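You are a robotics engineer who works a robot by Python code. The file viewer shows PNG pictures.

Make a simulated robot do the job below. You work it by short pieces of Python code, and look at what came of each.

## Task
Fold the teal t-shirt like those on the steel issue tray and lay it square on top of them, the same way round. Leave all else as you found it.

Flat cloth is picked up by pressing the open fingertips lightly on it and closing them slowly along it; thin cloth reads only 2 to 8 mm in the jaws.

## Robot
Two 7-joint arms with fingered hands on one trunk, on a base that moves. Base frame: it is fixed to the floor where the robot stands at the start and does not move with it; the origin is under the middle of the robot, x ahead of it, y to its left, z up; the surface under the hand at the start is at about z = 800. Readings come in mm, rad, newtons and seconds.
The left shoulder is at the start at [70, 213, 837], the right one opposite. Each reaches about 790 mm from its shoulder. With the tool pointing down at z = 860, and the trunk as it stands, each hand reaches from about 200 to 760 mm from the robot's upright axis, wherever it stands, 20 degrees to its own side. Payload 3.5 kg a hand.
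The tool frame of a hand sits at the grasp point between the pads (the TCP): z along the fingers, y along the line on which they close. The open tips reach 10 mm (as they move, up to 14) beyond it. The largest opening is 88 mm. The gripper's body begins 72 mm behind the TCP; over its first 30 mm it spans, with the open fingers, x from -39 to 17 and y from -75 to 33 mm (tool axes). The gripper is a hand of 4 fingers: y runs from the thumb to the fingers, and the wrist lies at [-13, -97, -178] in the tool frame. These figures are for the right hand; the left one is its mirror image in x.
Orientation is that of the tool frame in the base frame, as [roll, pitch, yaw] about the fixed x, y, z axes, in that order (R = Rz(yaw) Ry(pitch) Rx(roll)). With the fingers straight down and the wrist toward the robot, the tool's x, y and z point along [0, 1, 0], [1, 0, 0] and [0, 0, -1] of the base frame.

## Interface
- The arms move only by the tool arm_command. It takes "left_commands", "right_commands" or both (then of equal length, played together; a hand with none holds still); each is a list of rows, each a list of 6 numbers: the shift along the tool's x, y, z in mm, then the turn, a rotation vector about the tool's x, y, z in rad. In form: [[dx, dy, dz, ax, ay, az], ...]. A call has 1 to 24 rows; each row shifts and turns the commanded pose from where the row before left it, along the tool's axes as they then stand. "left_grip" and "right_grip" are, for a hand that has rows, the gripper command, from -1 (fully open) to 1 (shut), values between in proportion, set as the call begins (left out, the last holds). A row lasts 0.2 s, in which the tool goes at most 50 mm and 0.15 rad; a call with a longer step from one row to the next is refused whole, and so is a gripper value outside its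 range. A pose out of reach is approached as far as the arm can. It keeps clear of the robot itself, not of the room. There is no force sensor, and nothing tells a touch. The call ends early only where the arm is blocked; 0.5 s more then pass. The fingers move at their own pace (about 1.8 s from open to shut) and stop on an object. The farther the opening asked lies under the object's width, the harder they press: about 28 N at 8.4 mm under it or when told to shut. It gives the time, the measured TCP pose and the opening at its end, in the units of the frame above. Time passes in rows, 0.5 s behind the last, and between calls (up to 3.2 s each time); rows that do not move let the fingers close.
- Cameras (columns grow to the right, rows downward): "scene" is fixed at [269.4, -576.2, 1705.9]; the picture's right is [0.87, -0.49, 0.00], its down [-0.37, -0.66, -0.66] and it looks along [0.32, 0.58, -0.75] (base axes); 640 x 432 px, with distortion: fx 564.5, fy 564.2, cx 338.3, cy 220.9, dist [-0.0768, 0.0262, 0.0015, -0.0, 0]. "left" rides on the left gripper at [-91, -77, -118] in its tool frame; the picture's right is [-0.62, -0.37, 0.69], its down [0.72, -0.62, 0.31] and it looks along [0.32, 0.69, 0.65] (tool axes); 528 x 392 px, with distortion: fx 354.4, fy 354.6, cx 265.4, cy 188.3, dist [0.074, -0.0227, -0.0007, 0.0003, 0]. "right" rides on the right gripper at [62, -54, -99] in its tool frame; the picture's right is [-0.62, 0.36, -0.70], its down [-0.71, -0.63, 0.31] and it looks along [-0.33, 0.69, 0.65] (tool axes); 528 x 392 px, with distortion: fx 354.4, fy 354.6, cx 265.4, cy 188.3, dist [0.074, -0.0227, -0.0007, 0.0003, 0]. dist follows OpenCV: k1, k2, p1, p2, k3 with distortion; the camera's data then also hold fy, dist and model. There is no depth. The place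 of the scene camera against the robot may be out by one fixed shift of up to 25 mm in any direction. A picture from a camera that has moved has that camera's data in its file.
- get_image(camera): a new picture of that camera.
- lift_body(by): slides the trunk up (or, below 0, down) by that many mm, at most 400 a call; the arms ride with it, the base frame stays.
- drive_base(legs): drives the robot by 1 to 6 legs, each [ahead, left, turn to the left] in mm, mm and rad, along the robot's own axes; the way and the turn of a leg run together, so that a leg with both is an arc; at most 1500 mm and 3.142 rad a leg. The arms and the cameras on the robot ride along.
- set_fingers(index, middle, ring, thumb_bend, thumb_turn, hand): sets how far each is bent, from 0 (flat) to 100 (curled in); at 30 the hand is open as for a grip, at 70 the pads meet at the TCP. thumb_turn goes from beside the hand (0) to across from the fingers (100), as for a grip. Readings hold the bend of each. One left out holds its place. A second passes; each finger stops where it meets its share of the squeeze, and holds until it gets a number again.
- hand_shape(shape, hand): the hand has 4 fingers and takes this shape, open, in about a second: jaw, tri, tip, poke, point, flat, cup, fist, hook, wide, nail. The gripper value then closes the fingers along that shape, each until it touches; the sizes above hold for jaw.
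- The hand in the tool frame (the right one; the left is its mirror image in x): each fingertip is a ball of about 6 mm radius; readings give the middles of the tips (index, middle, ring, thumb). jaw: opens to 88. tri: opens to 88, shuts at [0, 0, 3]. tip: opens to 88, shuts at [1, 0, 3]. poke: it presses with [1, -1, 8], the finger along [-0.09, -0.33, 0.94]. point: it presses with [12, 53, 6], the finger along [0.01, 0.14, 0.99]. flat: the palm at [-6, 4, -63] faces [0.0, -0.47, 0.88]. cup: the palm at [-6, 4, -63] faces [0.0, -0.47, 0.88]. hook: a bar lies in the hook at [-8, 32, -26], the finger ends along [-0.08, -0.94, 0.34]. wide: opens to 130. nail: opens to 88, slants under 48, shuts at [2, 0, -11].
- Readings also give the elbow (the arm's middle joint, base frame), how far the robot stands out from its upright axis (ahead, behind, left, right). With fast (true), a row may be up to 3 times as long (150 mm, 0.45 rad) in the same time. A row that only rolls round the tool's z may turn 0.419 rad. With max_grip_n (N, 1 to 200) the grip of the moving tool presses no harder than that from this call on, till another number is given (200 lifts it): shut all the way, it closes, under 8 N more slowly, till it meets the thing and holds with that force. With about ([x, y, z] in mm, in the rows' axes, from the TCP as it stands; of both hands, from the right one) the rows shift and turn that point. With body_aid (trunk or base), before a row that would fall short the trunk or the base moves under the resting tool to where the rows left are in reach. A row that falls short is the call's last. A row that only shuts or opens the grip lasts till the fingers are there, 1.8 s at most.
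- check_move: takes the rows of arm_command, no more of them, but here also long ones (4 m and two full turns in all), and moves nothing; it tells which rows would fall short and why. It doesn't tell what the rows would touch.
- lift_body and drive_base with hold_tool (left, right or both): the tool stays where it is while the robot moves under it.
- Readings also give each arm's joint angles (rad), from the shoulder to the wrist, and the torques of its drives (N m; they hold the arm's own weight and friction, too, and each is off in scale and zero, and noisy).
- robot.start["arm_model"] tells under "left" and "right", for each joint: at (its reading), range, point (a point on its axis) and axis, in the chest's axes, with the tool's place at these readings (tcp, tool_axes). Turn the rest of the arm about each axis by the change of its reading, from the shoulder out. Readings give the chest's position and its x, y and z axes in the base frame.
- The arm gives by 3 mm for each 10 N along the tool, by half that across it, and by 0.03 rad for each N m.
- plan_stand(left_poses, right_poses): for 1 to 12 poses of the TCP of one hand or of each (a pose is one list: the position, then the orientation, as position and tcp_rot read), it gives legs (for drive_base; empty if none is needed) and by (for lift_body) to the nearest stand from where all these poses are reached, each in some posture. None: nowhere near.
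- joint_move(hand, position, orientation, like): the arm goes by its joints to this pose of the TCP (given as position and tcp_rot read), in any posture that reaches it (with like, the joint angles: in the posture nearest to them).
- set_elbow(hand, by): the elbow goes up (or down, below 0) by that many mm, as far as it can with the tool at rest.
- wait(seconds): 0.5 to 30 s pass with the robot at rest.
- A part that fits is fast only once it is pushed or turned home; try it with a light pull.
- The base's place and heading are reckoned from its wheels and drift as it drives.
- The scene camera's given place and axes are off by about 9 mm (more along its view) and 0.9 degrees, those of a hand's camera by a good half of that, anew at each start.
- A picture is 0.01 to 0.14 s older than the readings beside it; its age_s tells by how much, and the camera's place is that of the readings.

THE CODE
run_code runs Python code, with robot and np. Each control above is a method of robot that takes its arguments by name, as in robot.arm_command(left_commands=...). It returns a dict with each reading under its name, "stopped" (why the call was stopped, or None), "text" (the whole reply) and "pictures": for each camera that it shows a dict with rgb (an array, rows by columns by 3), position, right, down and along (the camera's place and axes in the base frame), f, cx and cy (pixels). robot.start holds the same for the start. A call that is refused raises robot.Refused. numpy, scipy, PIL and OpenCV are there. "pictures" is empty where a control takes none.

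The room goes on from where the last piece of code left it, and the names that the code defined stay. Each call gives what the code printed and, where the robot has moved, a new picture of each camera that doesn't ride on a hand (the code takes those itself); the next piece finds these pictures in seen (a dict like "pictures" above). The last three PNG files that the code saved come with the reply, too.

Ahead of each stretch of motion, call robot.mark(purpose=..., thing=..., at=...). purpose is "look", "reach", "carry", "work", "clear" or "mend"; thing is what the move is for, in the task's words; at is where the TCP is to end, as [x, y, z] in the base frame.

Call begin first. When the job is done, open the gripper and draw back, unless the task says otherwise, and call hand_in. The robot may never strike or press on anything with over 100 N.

Request:
begin()

```text
The code runs in /workdir/runs/start0.
time: 0.0
left_position: [477.2, 264.6, 955.0]
left_tcp_rot: [3.133, -0.002, 1.576]
left_opening: 87.7
left_shape: jaw
left_bend: [30.0, 30.0, 30.0, 30.0, 97.0]
left_fingertips: [[-4.6, 48.7, 2.1], [8.4, 50.5, 2.8], [22.3, 49.5, 0.2], [-0.3, -49.9, 1.3]]
left_joint angles: [2.971, -0.288, -0.768, 1.618, -0.986, -0.682, 0.33]
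left_joint torques: [8.45, 0.27, -2.08, -4.61, 0.31, 0.46, 0.02]
left_elbow: [140.0, 148.0, 1118.1]
right_position: [518.6, -216.5, 958.7]
right_tcp_rot: [3.138, 0.009, 1.576]
right_opening: 87.7
right_shape: jaw
right_bend: [30.0, 30.0, 30.0, 30.0, 97.0]
right_fingertips: [[4.5, 49.1, 1.7], [-9.1, 50.1, 3.1], [-22.7, 49.7, -0.6], [0.0, -50.1, 0.9]]
right_joint angles: [2.964, 0.291, 0.466, 1.485, 0.78, -0.763, -0.476]
right_joint torques: [8.8, -1.78, 1.49, -4.87, -0.3, 0.34, 0.03]
right_elbow: [146.0, -285.1, 1114.0]
trunk travel left (down, up): [-400.0, 440.0]
robot x, y, heading: [-0.8, 1.4, 0.003]
stands out: [580.0, 260.0, 340.0, 360.0]
chest position: [2.0, -0.2, 836.8]
chest axes: [[1.0, 0.0, -0.0023], [0.0, 1.0, 0.0002], [0.0023, -0.0002, 1.0]]
at 0 s; pictures: scene
```

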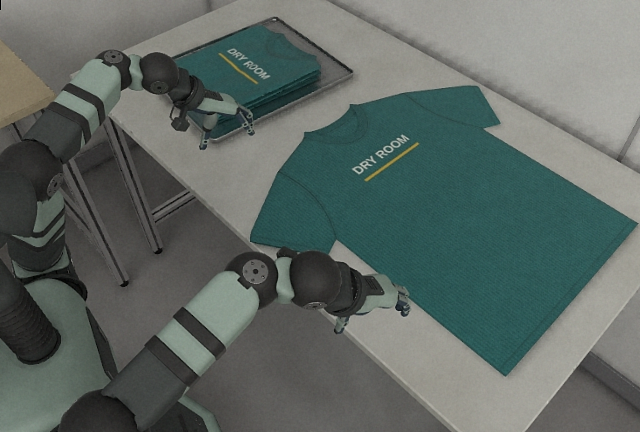

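```python
import cv2, json
from PIL import Image
print(robot.start.keys())
print({k:v for k,v in robot.start.items() if k not in ('pictures','text')})
sc=robot.get_image(camera='scene')
print(sc.keys())
p=sc['pictures']['scene']
print({k:v for k,v in p.items() if k!='rgb'})
def save(name,rgb,s=2,crop=None):
    im=Image.fromarray(rgb)
    if crop: im=im.crop(crop)
    im=im.resize((int(im.width*s),int(im.height*s)),Image.LANCZOS); im.save(name)
save('scene.png',p['rgb'],2.5)
L=robot.get_image(camera='left')['pictures']['left']; R=robot.get_image(camera='right')['pictures']['right']
save('l.png',L['rgb'],2); save('r.png',R['rgb'],2)
print({k:v for k,v in L.items() if k!='rgb'})
print({k:v for k,v in R.items() if k!='rgb'})
```

```text
dict_keys(['stopped', 'text', 'time', 'left_position', 'left_tcp_rot', 'left_opening', 'left_shape', 'left_bend', 'left_fingertips', 'left_joint angles', 'left_joint torques', 'left_elbow', 'right_position', 'right_tcp_rot', 'right_opening', 'right_shape', 'right_bend', 'right_fingertips', 'right_joint angles', 'right_joint torques', 'right_elbow', 'trunk travel left (down, up)', 'robot x, y, heading', 'stands out', 'chest position', 'chest axes', 'pictures', 'arm_model'])
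{'stopped': None, 'time': 0.0, 'left_position': [477.2, 264.6, 955.0], 'left_tcp_rot': [3.133, -0.002, 1.576], 'left_opening': 87.7, 'left_shape': 'jaw', 'left_bend': [30.0, 30.0, 30.0, 30.0, 97.0], 'left_fingertips': [[-4.6, 48.7, 2.1], [8.4, 50.5, 2.8], [22.3, 49.5, 0.2], [-0.3, -49.9, 1.3]], 'left_joint angles': [2.971, -0.288, -0.768, 1.618, -0.986, -0.682, 0.33], 'left_joint torques': [8.45, 0.27, -2.08, -4.61, 0.31, 0.46, 0.02], 'left_elbow': [140.0, 148.0, 1118.1], 'right_position': [518.6, -216.5, 958.7], 'right_tcp_rot': [3.138, 0.009, 1.576], 'right_opening': 87.7, 'right_shape': 'jaw', 'right_bend': [30.0, 30.0, 30.0, 30.0, 97.0], 'right_fingertips': [[4.5, 49.1, 1.7], [-9.1, 50.1, 3.1], [-22.7, 49.7, -0.6], [0.0, -50.1, 0.9]], 'right_joint angles': [2.964, 0.291, 0.466, 1.485, 0.78, -0.763, -0.476], 'right_joint torques': [8.8, -1.78, 1.49, -4.87, -0.3, 0.34, 0.03], 'right_elbow': [146.0, -285.1, 1114.0], 'trunk travel left (down, up)': [-400.0, 440.0], 'robot x, y, heading': [-0.8, 1.4, 0.003], 'stands out': [580.0, 260.0, 340.0, 360.0], 'chest position': [2.0, -0.2, 836.8], 'chest axes': [[1.0, 0.0, -0.0023], [0.0, 1.0, 0.0002], [0.0023, -0.0002, 1.0]], 'arm_model': {'left': {'at': [2.9709, -0.28885, -0.76794, 1.61844, -0.98541, -0.68225, 0.33057], 'range': [[-1.15192, 2.96706], [-0.40143, 2.56563], [-2.56563, 2.56563], [0.03491, 2.51327], [-1.46608, 1.46608], [-2.00713, 2.00713], [-3.00197, 3.00197]], 'point': [[68.0, 145.6, 0.3], [68.0, 213.1, 0.3], [82.3, 187.9, 83.9], [136.9, 148.3, 281.3], [305.2, 291.4, 315.2], [373.7, 277.0, 297.2], [407.4, 277.2, 253.7]], 'axis': [[0.0, -1.0, 0.0002], [-0.9859, 0.0, 0.1676], [-0.1607, 0.2846, -0.9451], [-0.6505, 0.6896, 0.3183], [0.1958, -0.2526, 0.9475], [-0.2523, -0.9467, -0.2002], [-0.612, -0.0042, 0.7909]], 'slides':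 [False, False, False, False, False, False, False], 'tcp': [472.9, 265.1, 120.6], 'tool_axes': [[-0.0046, 1.0, 0.0017], [0.9999, 0.0046, 0.0128], [0.0128, 0.0018, -0.9999]]}, 'right': {'at': [2.96322, 0.29112, 0.46618, 1.48615, 0.78069, -0.76341, -0.47613], 'range': [[-1.15192, 2.96706], [-0.40143, 2.56563], [-2.56563, 2.56563], [0.03491, 2.51327], [-1.46608, 1.46608], [-2.00713, 2.00713], [-3.00197, 3.00197]], 'point': [[68.0, -145.2, 0.3], [68.0, -212.7, 0.4], [82.9, -238.1, 83.9], [143.6, -284.9, 277.8], [348.6, -204.5, 316.2], [415.7, -227.3, 302.0], [449.2, -227.5, 258.3]], 'axis': [[0.0, -1.0, 0.0002], [0.9845, 0.0, -0.1752], [0.1678, -0.2868, 0.9432], [-0.3976, 0.8558, 0.331], [-0.0909, 0.3222, -0.9423], [-0.36, -0.8928, -0.2706], [0.608, -0.0046, -0.794]], 'slides': [False, False, False, False, False, False, False], 'tcp': [513.9, -215.9, 124.8], 'tool_axes': [[-0.0044, 0.9999, -0.0091], [1.0, 0.0044, 0.0077], [0.0077, -0.0091, -0.9999]]}}}
dict_keys(['stopped', 'text', 'taken', 'pictures'])
{'position': array([ 269.4, -576.2, 1705.9]), 'right': array([ 0.8725, -0.4887,  0.    ]), 'down': array([-0.3671, -0.6553, -0.6601]), 'along': array([ 0.3226,  0.5759, -0.7512]), 'f': 564.5, 'cx': 338.3, 'cy': 220.9, 'fy': 564.2, 'dist': array([-0.0768,  0.0262,  0.0015, -0.    ,  0.    ]), 'model': 'radial', 'age_s': 0.049}
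{'position': array([ 399.9,  173.6, 1072.2]), 'right': array([-0.3637, -0.617 , -0.6979]), 'down': array([-0.6226,  0.7183, -0.3106]), 'along': array([ 0.6929,  0.3215, -0.6454]), 'f': 354.4, 'cx': 265.4, 'cy': 188.3, 'fy': 354.6, 'dist': array([ 0.074 , -0.0227, -0.0007,  0.0003,  0.    ]), 'model': 'radial', 'age_s': 0.052}
{'position': array([ 464.1, -154.1, 1056.8]), 'right': array([ 0.3603, -0.6122,  0.7038]), 'down': array([-0.6275, -0.7174, -0.3027]), 'along': array([ 0.6902, -0.3326, -0.6426]), 'f': 354.4, 'cx': 265.4, 'cy': 188.3, 'fy': 354.6, 'dist': array([ 0.074 , -0.0227, -0.0007,  0.0003,  0.    ]), 'model': 'radial', 'age_s': 0.027}
at 0 s; pictures: scene.png, l.png, r.png
```

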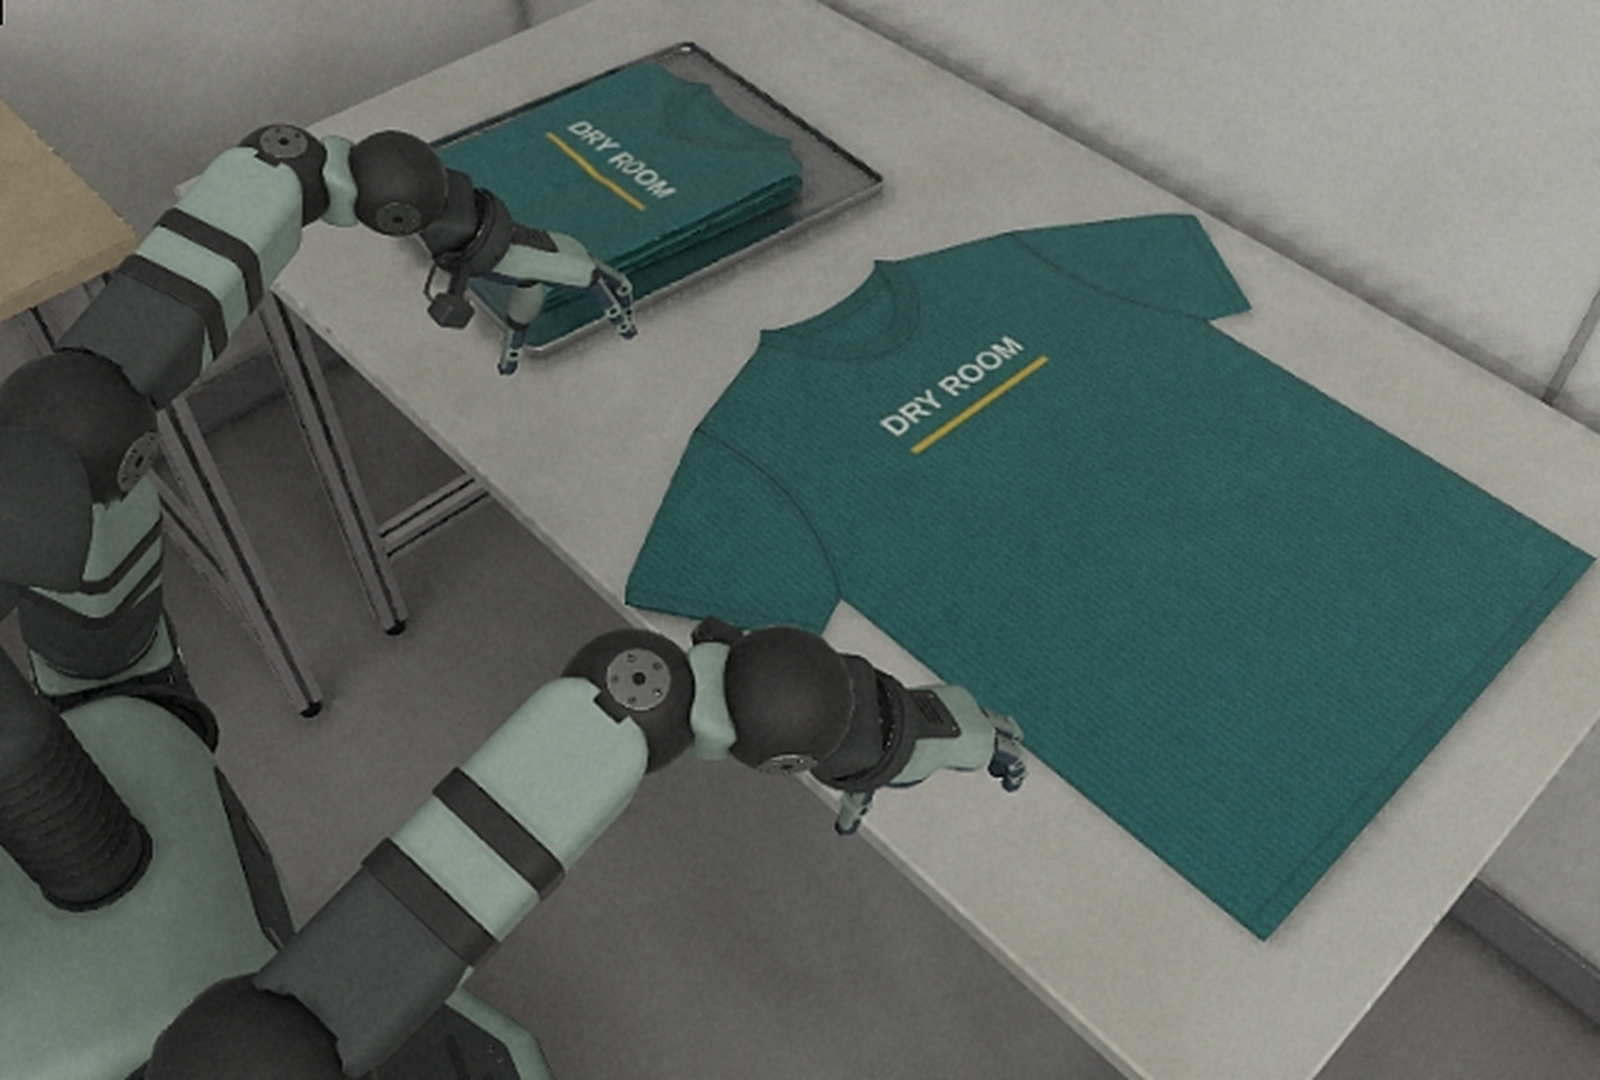

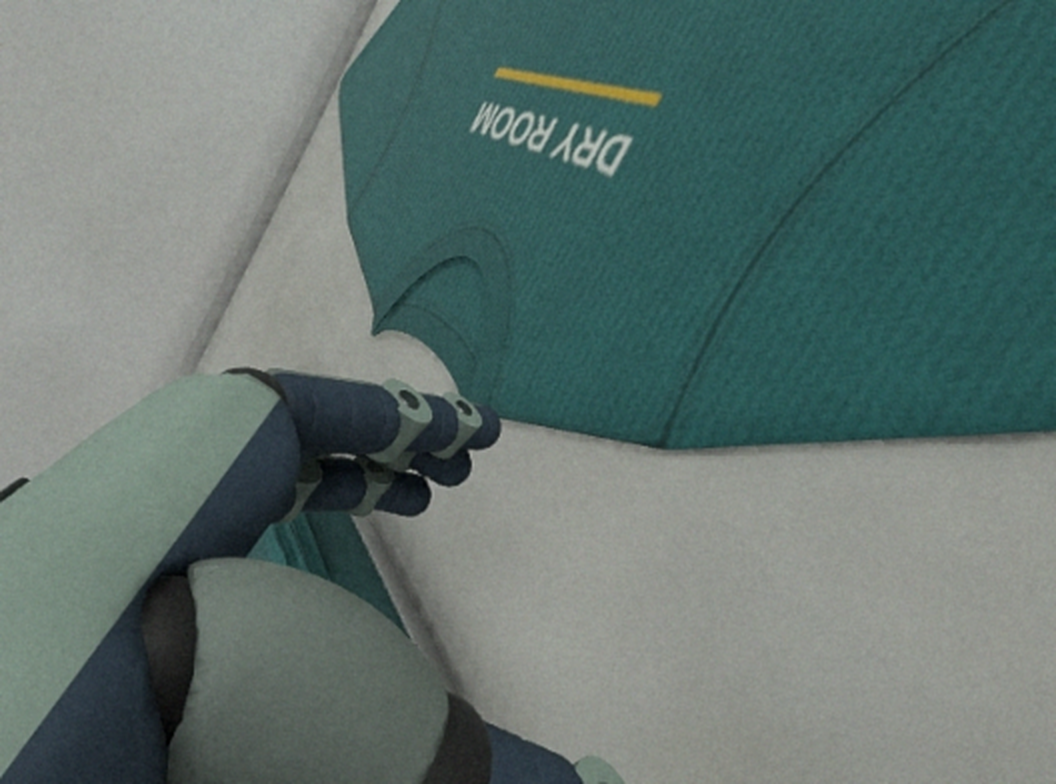

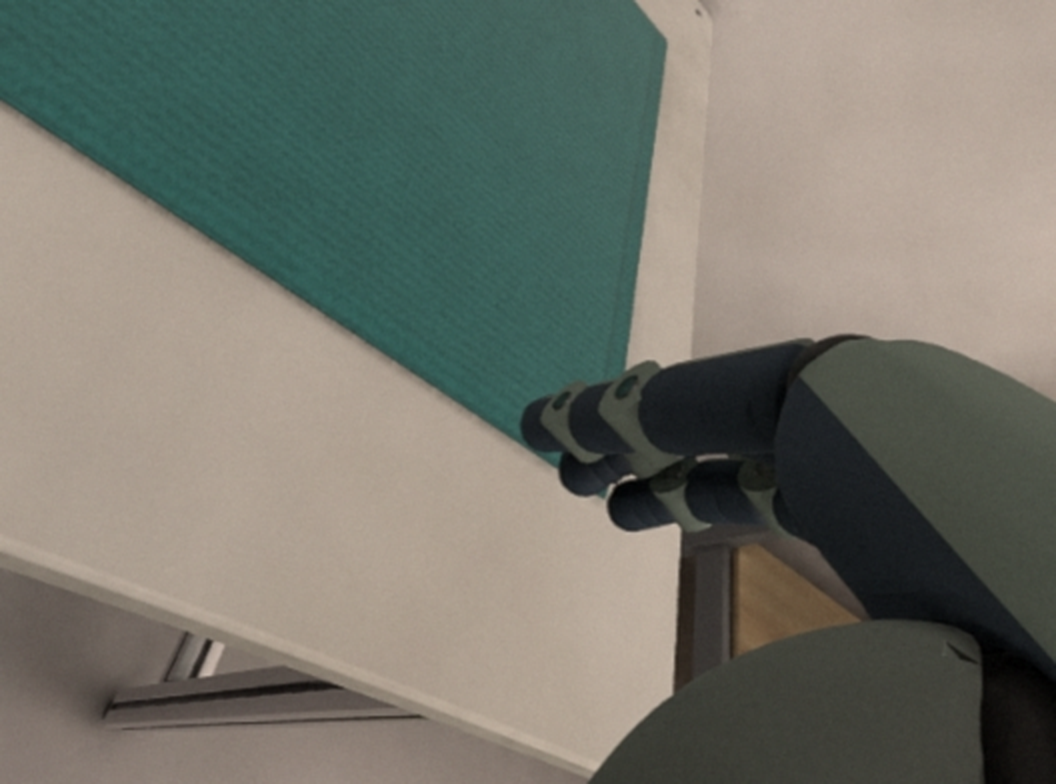

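```python
def proj(cam,P):
    P=np.asarray(P,float); d=P-cam['position']
    x=d@cam['right']; y=d@cam['down']; z=d@cam['along']
    z=np.where(z>1,z,np.nan)
    x=x/z;y=y/z
    k1,k2,p1,p2,k3=cam['dist']; r2=x*x+y*y
    f=1+k1*r2+k2*r2**2+k3*r2**3
    xd=x*f+2*p1*x*y+p2*(r2+2*x*x); yd=y*f+p1*(r2+2*y*y)+2*p2*x*y
    u=cam['f']*xd+cam['cx']; v=cam['fy']*yd+cam['cy']
    u=np.where(r2<1.5,u,np.nan)
    return np.stack([u,v],-1)
def ray(cam,uv):
    K=np.array([[cam['f'],0,cam['cx']],[0,cam['fy'],cam['cy']],[0,0,1]])
    n=cv2.undistortPoints(np.array(uv,float).reshape(-1,1,2),K,np.array(cam['dist'],float)).reshape(-1,2)
    d=n[:,:1]*cam['right']+n[:,1:]*cam['down']+cam['along']
    return d/np.linalg.norm(d,axis=1,keepdims=True)
def onz(cam,uv,z):
    d=ray(cam,uv); t=(z-cam['position'][2])/d[:,2]
    return cam['position']+d*t[:,None]
def top(cam,z,xr=(250,1250),yr=(-650,950),s=1.0,name=None,grid=100,gain=1.0):
    # picture: up = +x, left = +y
    xs=np.arange(xr[1],xr[0],-1/s); ys=np.arange(yr[1],yr[0],-1/s)
    X,Y=np.meshgrid(xs,ys,indexing='ij')
    uv=proj(cam,np.stack([X,Y,np.full_like(X,z)],-1)); uv=np.nan_to_num(uv,nan=-100).astype(np.float32)
    im=cv2.remap(cam['rgb'],uv[...,0],uv[...,1],cv2.INTER_CUBIC)
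    im=np.clip(im*gain,0,255).astype(np.uint8)
    if grid:
        ov=im.copy()
        for x in range(int(np.ceil(xr[0]/grid))*grid,xr[1],grid):
            r=int((xr[1]-x)*s); cv2.line(ov,(0,r),(im.shape[1],r),(255,255,0),1); cv2.putText(im,str(x),(2,r-2),0,0.45,(255,0,0),1);cv2.putText(ov,str(x),(2,r-2),0,0.45,(255,0,0),1)
        for y in range(int(np.ceil(yr[0]/grid))*grid,yr[1],grid):
            c=int((yr[1]-y)*s); cv2.line(ov,(c,0),(c,im.shape[0]),(255,255,0),1); cv2.putText(im,str(y),(c+2,12),0,0.45,(255,0,0),1);cv2.putText(ov,str(y),(c+2,12),0,0.45,(255,0,0),1)
        im=cv2.addWeighted(im,0.7,ov,0.3,0)
    if name: Image.fromarray(im).save(name)
    return im
S0=p; L0=L; R0=R
top(S0,800,name='t.png',gain=1.3)
save('c.png',np.clip(S0['rgb']*1.5,0,255).astype(np.uint8),7,(160,5,370,160))
a=top(L0,800,s=0.6,gain=1.3); b=top(R0,800,s=0.6,gain=1.3)
Image.fromarray(np.vstack([a,b])).save('lr.png')
```

```text
at 0 s; pictures: t.png, c.png, lr.png
```

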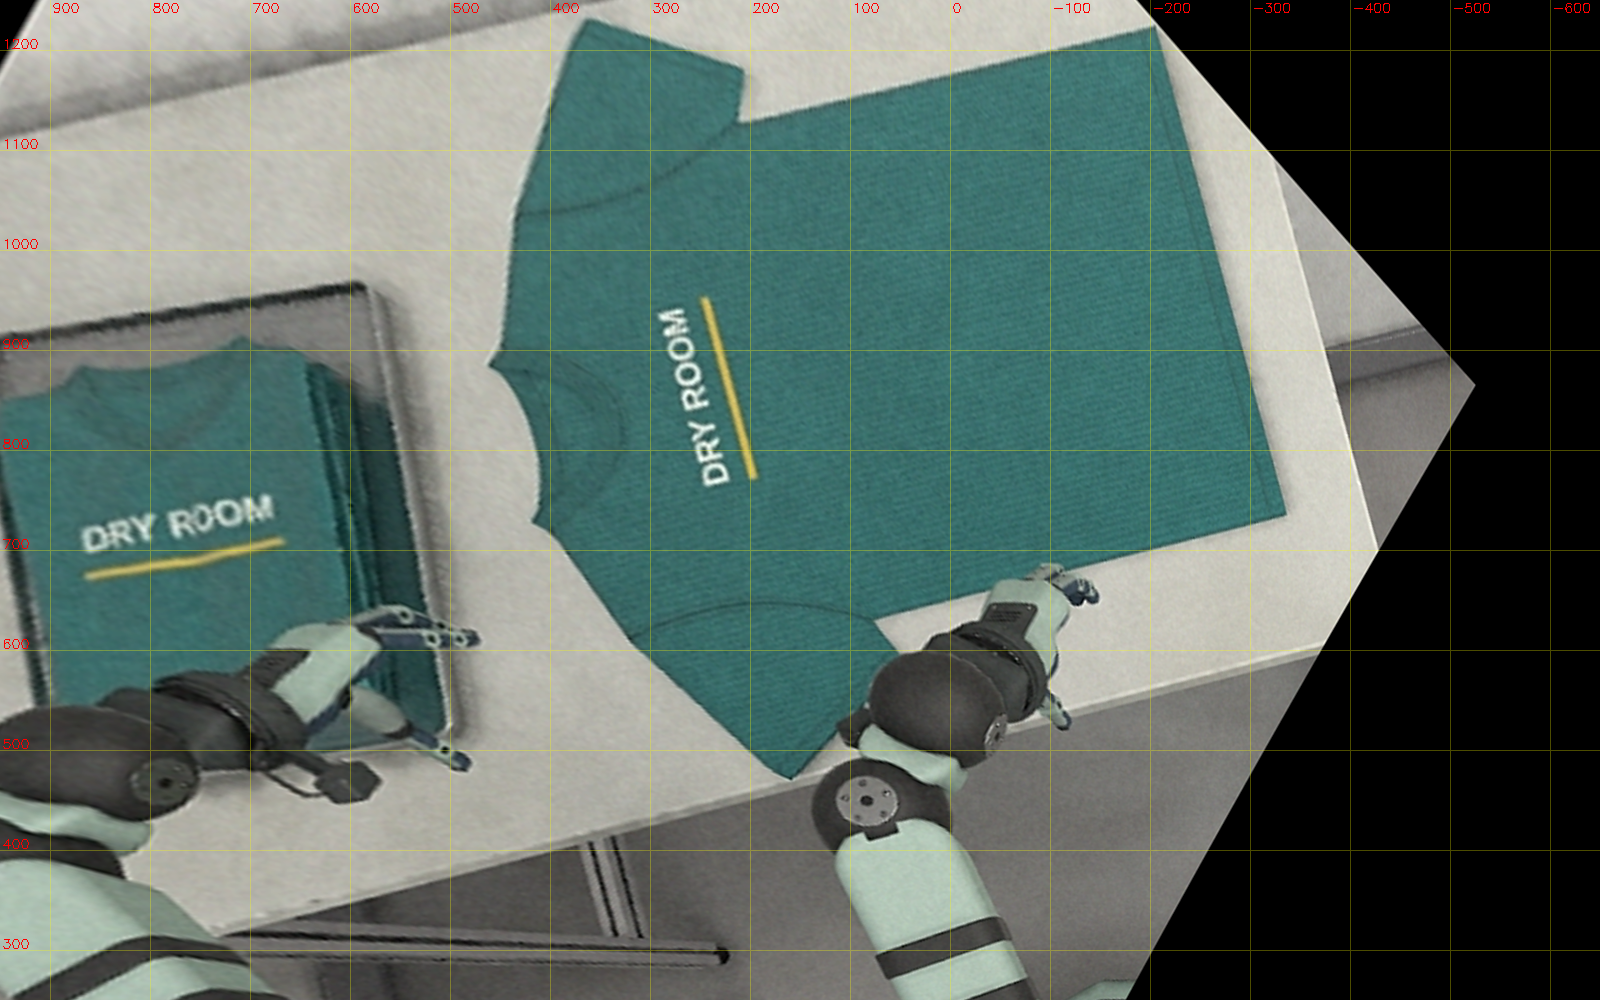

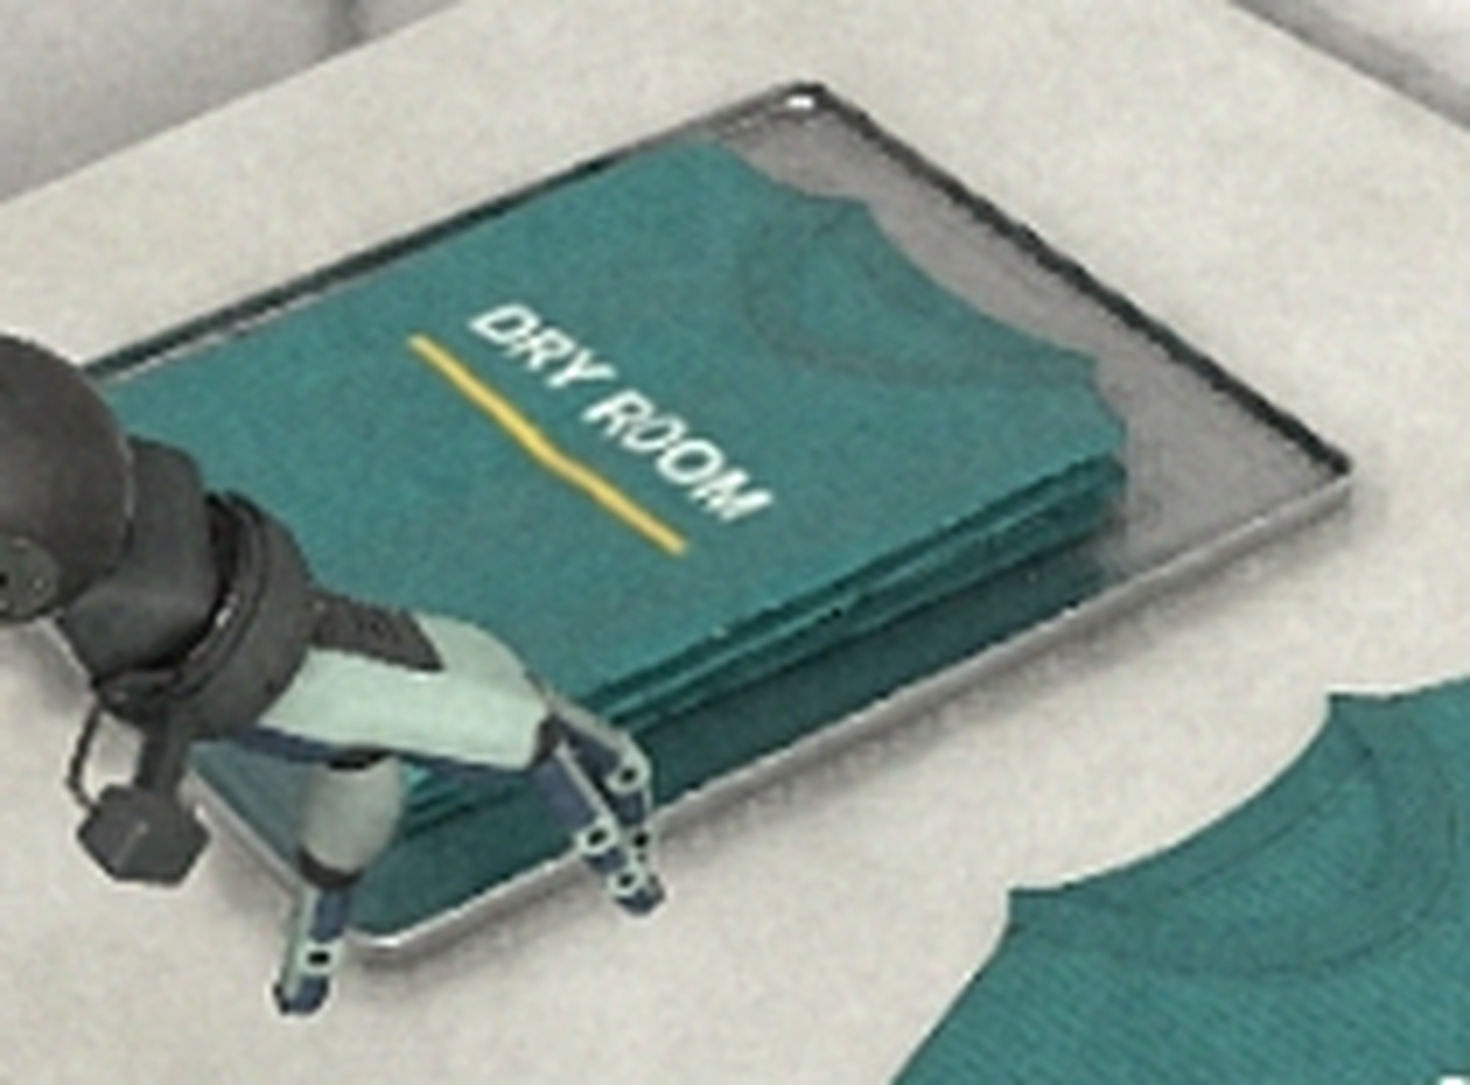

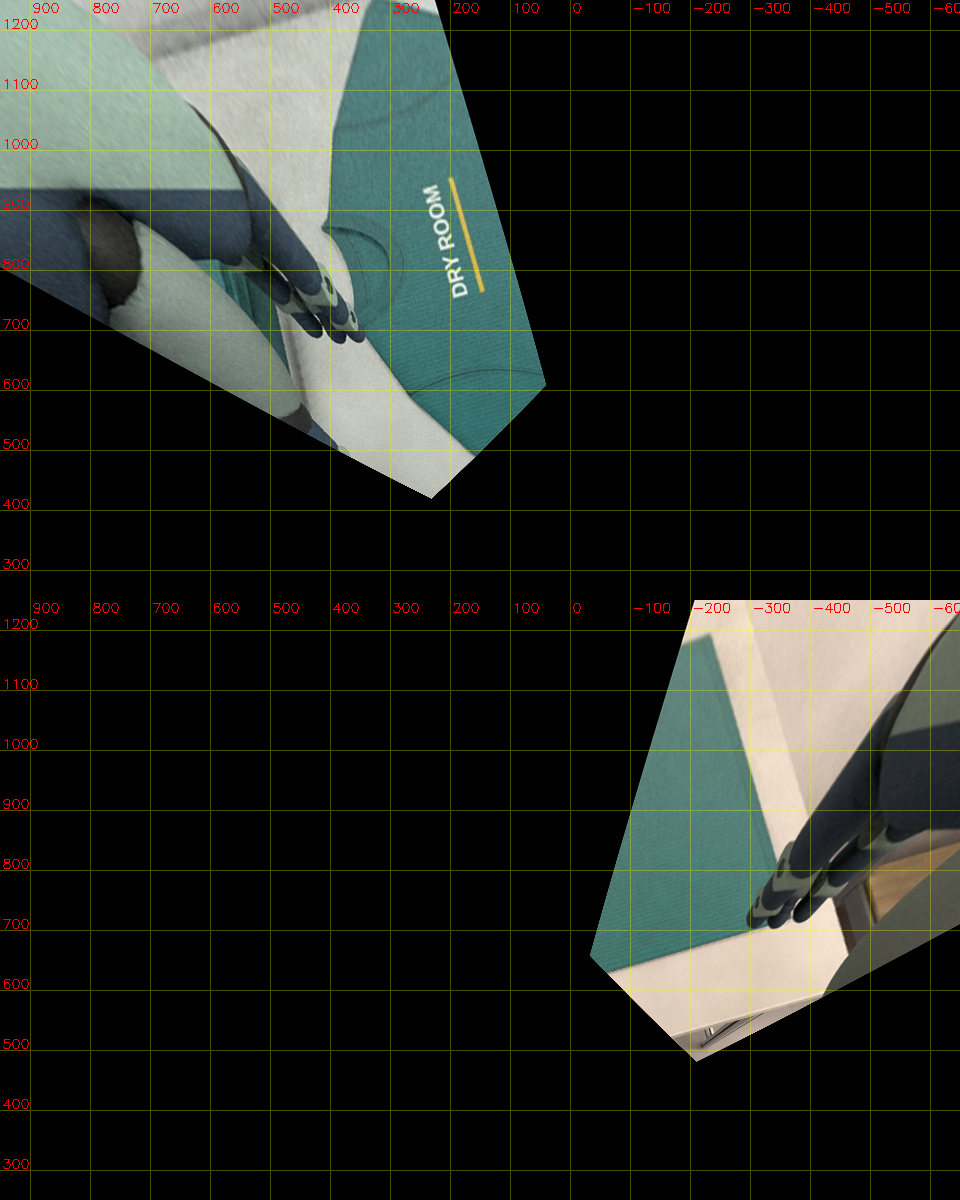

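```python
import time
def grab(cam,n=6):
    ims=[]
    for i in range(n):
        q=robot.get_image(camera=cam)['pictures'][cam]; ims.append(q['rgb'].astype(np.float32))
    q=dict(q); q['rgb']=np.clip(np.mean(ims,0)+0.5,0,255).astype(np.uint8); return q
t=time.time()
S0=grab('scene',16); L0=grab('left',10); R0=grab('right',10)
print(time.time()-t)
def br(rgb,g=1.5): return np.clip(rgb*float(g),0,255).astype(np.uint8)
save('c.png',br(S0['rgb'],1.7),8,(170,10,360,150))
save('l.png',br(L0['rgb'],2),7,(160,90,360,240))
save('r.png',br(R0['rgb'],2),5,(120,0,400,270))
```

```text
9.872448444366455
at 0 s; pictures: c.png, l.png, r.png
```

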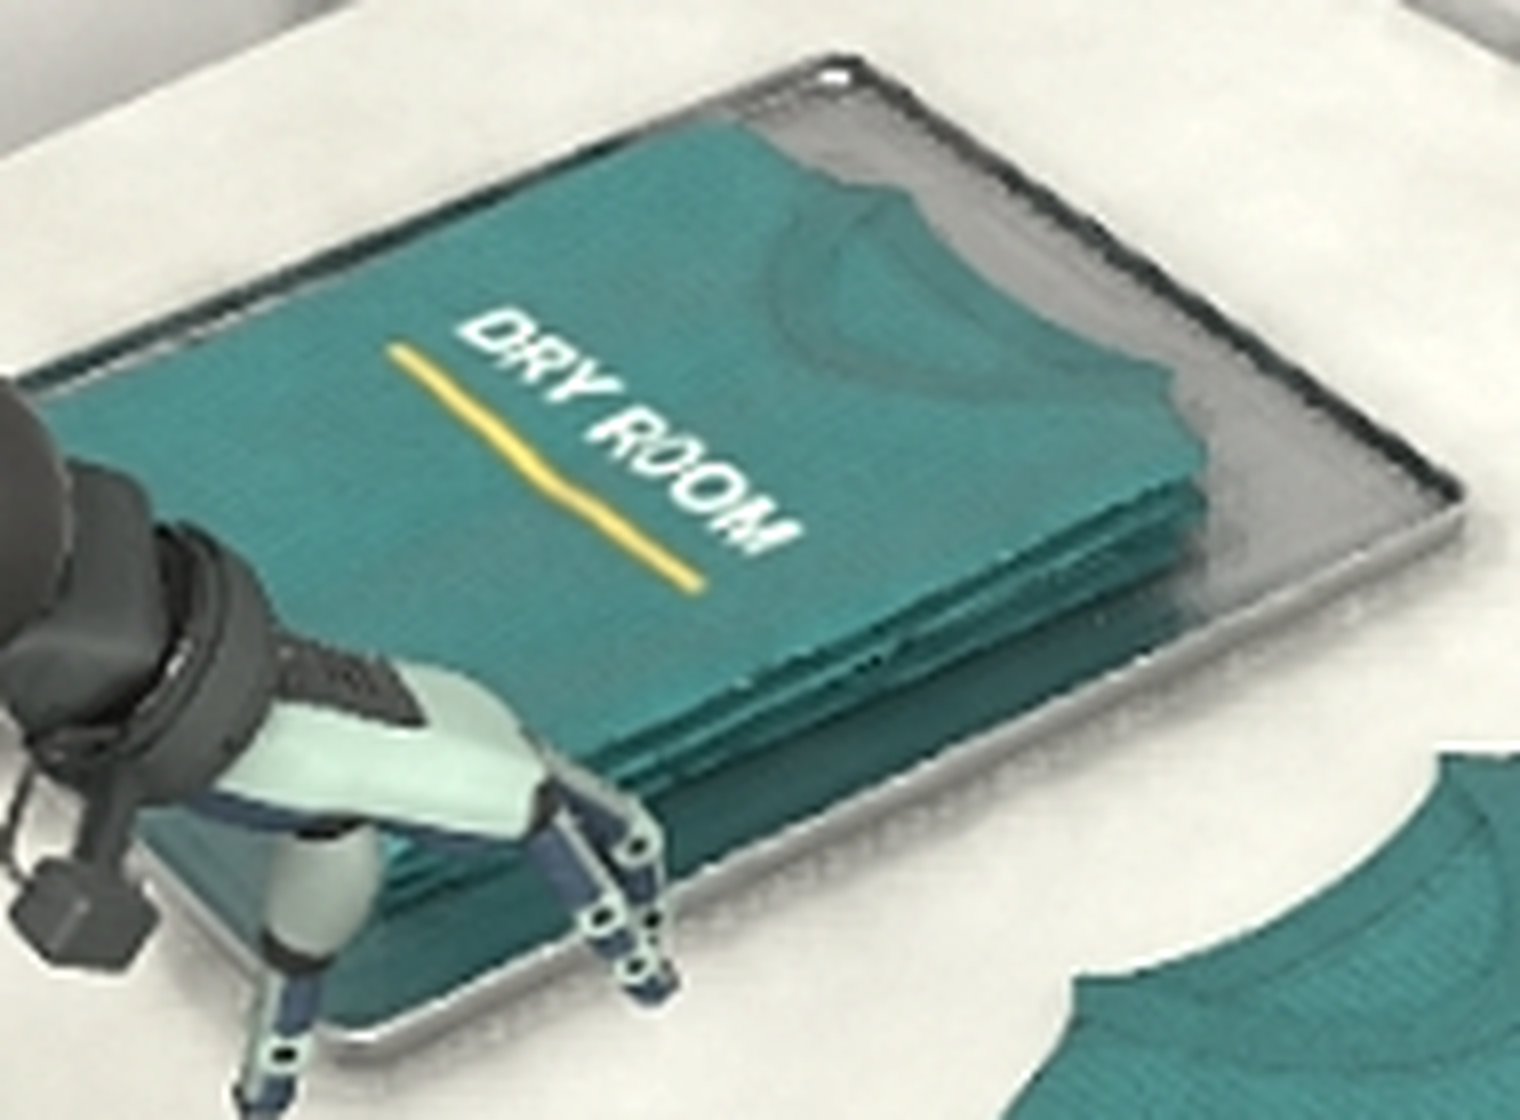

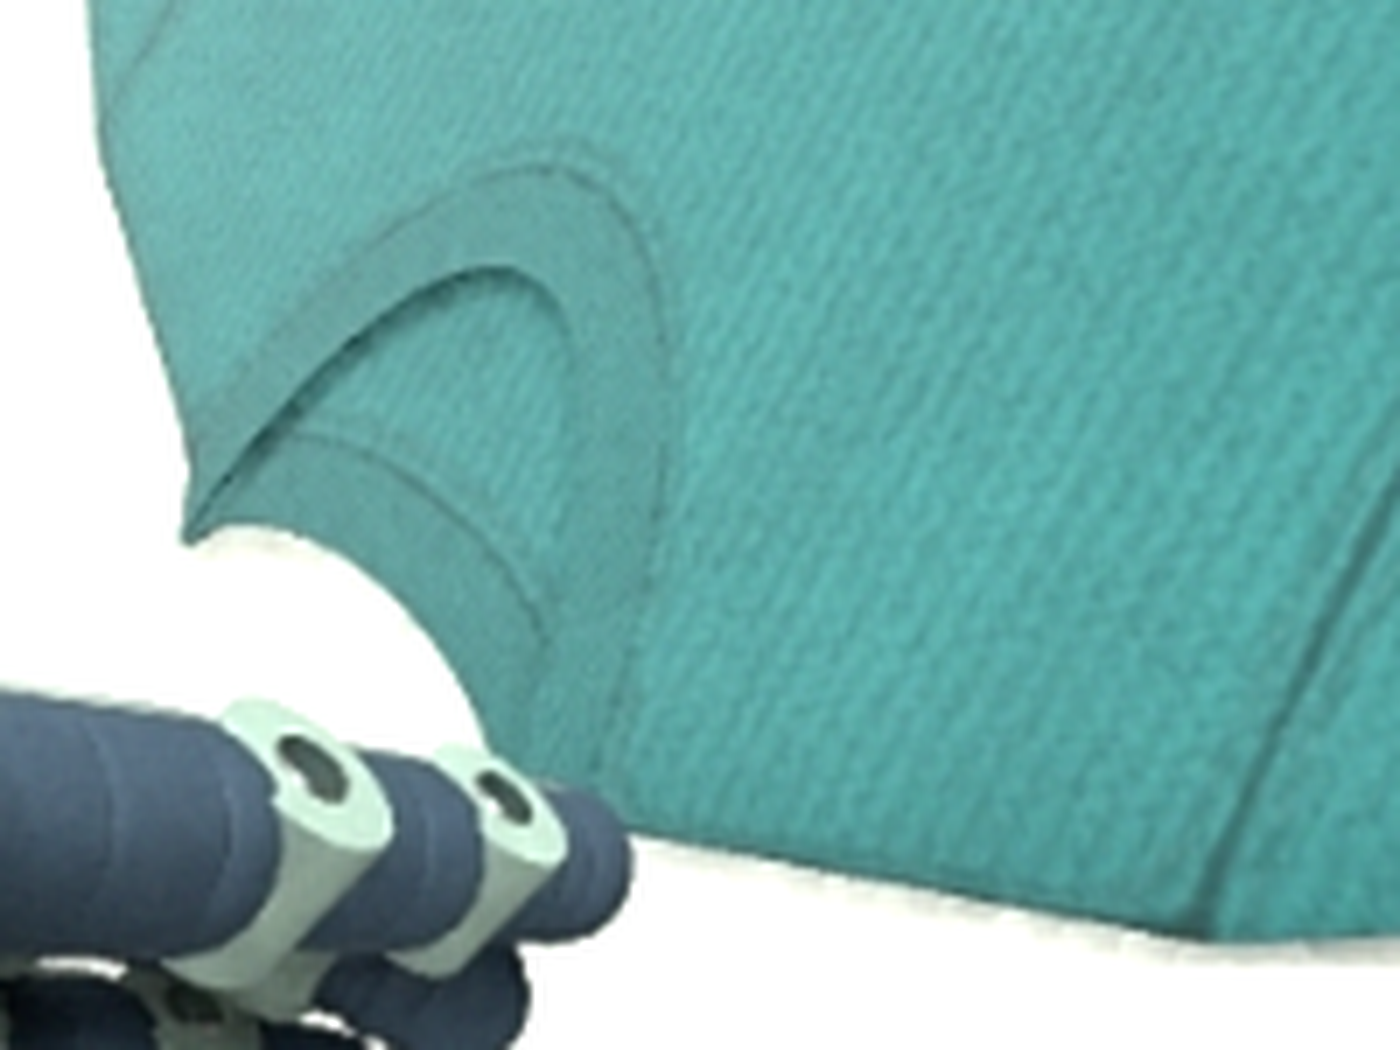

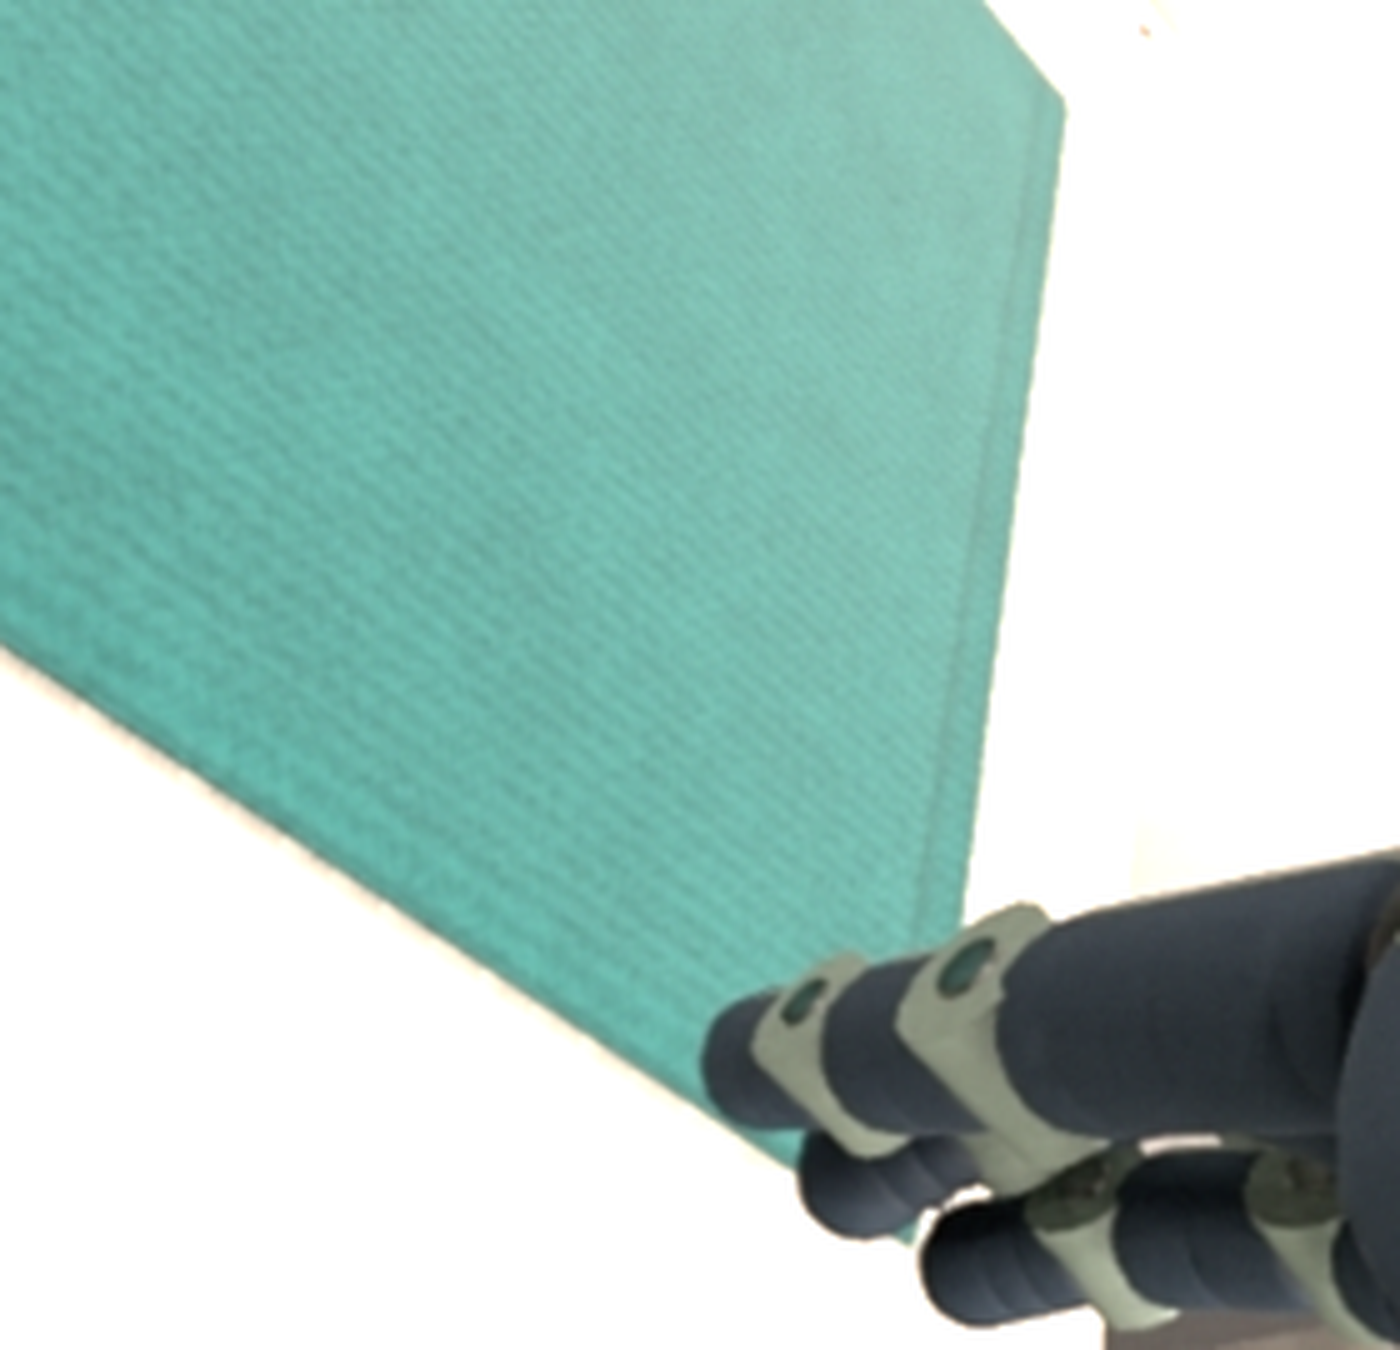

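```python
from scipy.spatial.transform import Rotation as Ro
def Rm(rpy): return Ro.from_euler('xyz',rpy).as_matrix()
def tips(r,h):
    return np.array(r[h+'_position'])+np.array(r[h+'_fingertips'])@Rm(r[h+'_tcp_rot']).T
def tiles(cam,pts,name=None,half=12,z=12,g=1.5,cols=5,marks=None):
    out=[]
    for i,(u,v) in enumerate(pts):
        M=np.array([[z,0,(half-u)*z],[0,z,(half-v)*z]],float)
        t=cv2.warpAffine(br(cam['rgb'],g),M,(2*half*z,2*half*z),flags=cv2.INTER_CUBIC)
        c=half*z
        cv2.drawMarker(t,(c,c),(255,0,0),cv2.MARKER_CROSS,14,1)
        if marks is not None:
            for (a,b) in marks:
                if np.isfinite(a): cv2.circle(t,(int((a-u+half)*z),int((b-v+half)*z)),4,(255,0,255),1)
        cv2.putText(t,f'{i}:{u:.1f},{v:.1f}',(2,14),0,0.5,(255,0,0),1)
        t[:,-1]=0;t[-1]=0
        out.append(t)
    while len(out)%cols: out.append(out[0]*0)
    im=np.vstack([np.hstack(out[i:i+cols]) for i in range(0,len(out),cols)])
    if name: Image.fromarray(im).save(name)
    return im
st=robot.start
print(proj(S0,tips(st,'left')),proj(S0,tips(st,'right')))
f=lambda L,s:[((a+.5)/s-.5,(b+.5)/s-.5) for a,b in L]
sp=f([(507,367),(628,330),(846,825),(1012,780),(913,451),(1046,357),(877,260),(762,331),(1010,233),(697,429),(1195,214),(1252,309),(1208,320),(1595,558),(1264,940),(841,597),(626,602),(628,585),(1178,213),(277,288)],2.5)
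tiles(S0,sp,'a.png')
lp=f([(660,100),(497,73),(374,334),(348,218),(666,449),(342,80),(340,95)],2)
tiles(L0,lp,'b.png')
rp=f([(667,41),(606,498)],2)
tiles(R0,rp,'c.png')
```

```text
[[246.23337203 148.53448276]
 [244.55394238 144.78728073]
 [241.24781221 140.07440184]
 [199.10361769 163.96905641]] [[391.56554737 315.51062711]
 [396.90199214 322.30312109]
 [401.8079645  327.84496633]
 [336.99341878 346.02199996]]
at 0 s; pictures: a.png, b.png, c.png
```

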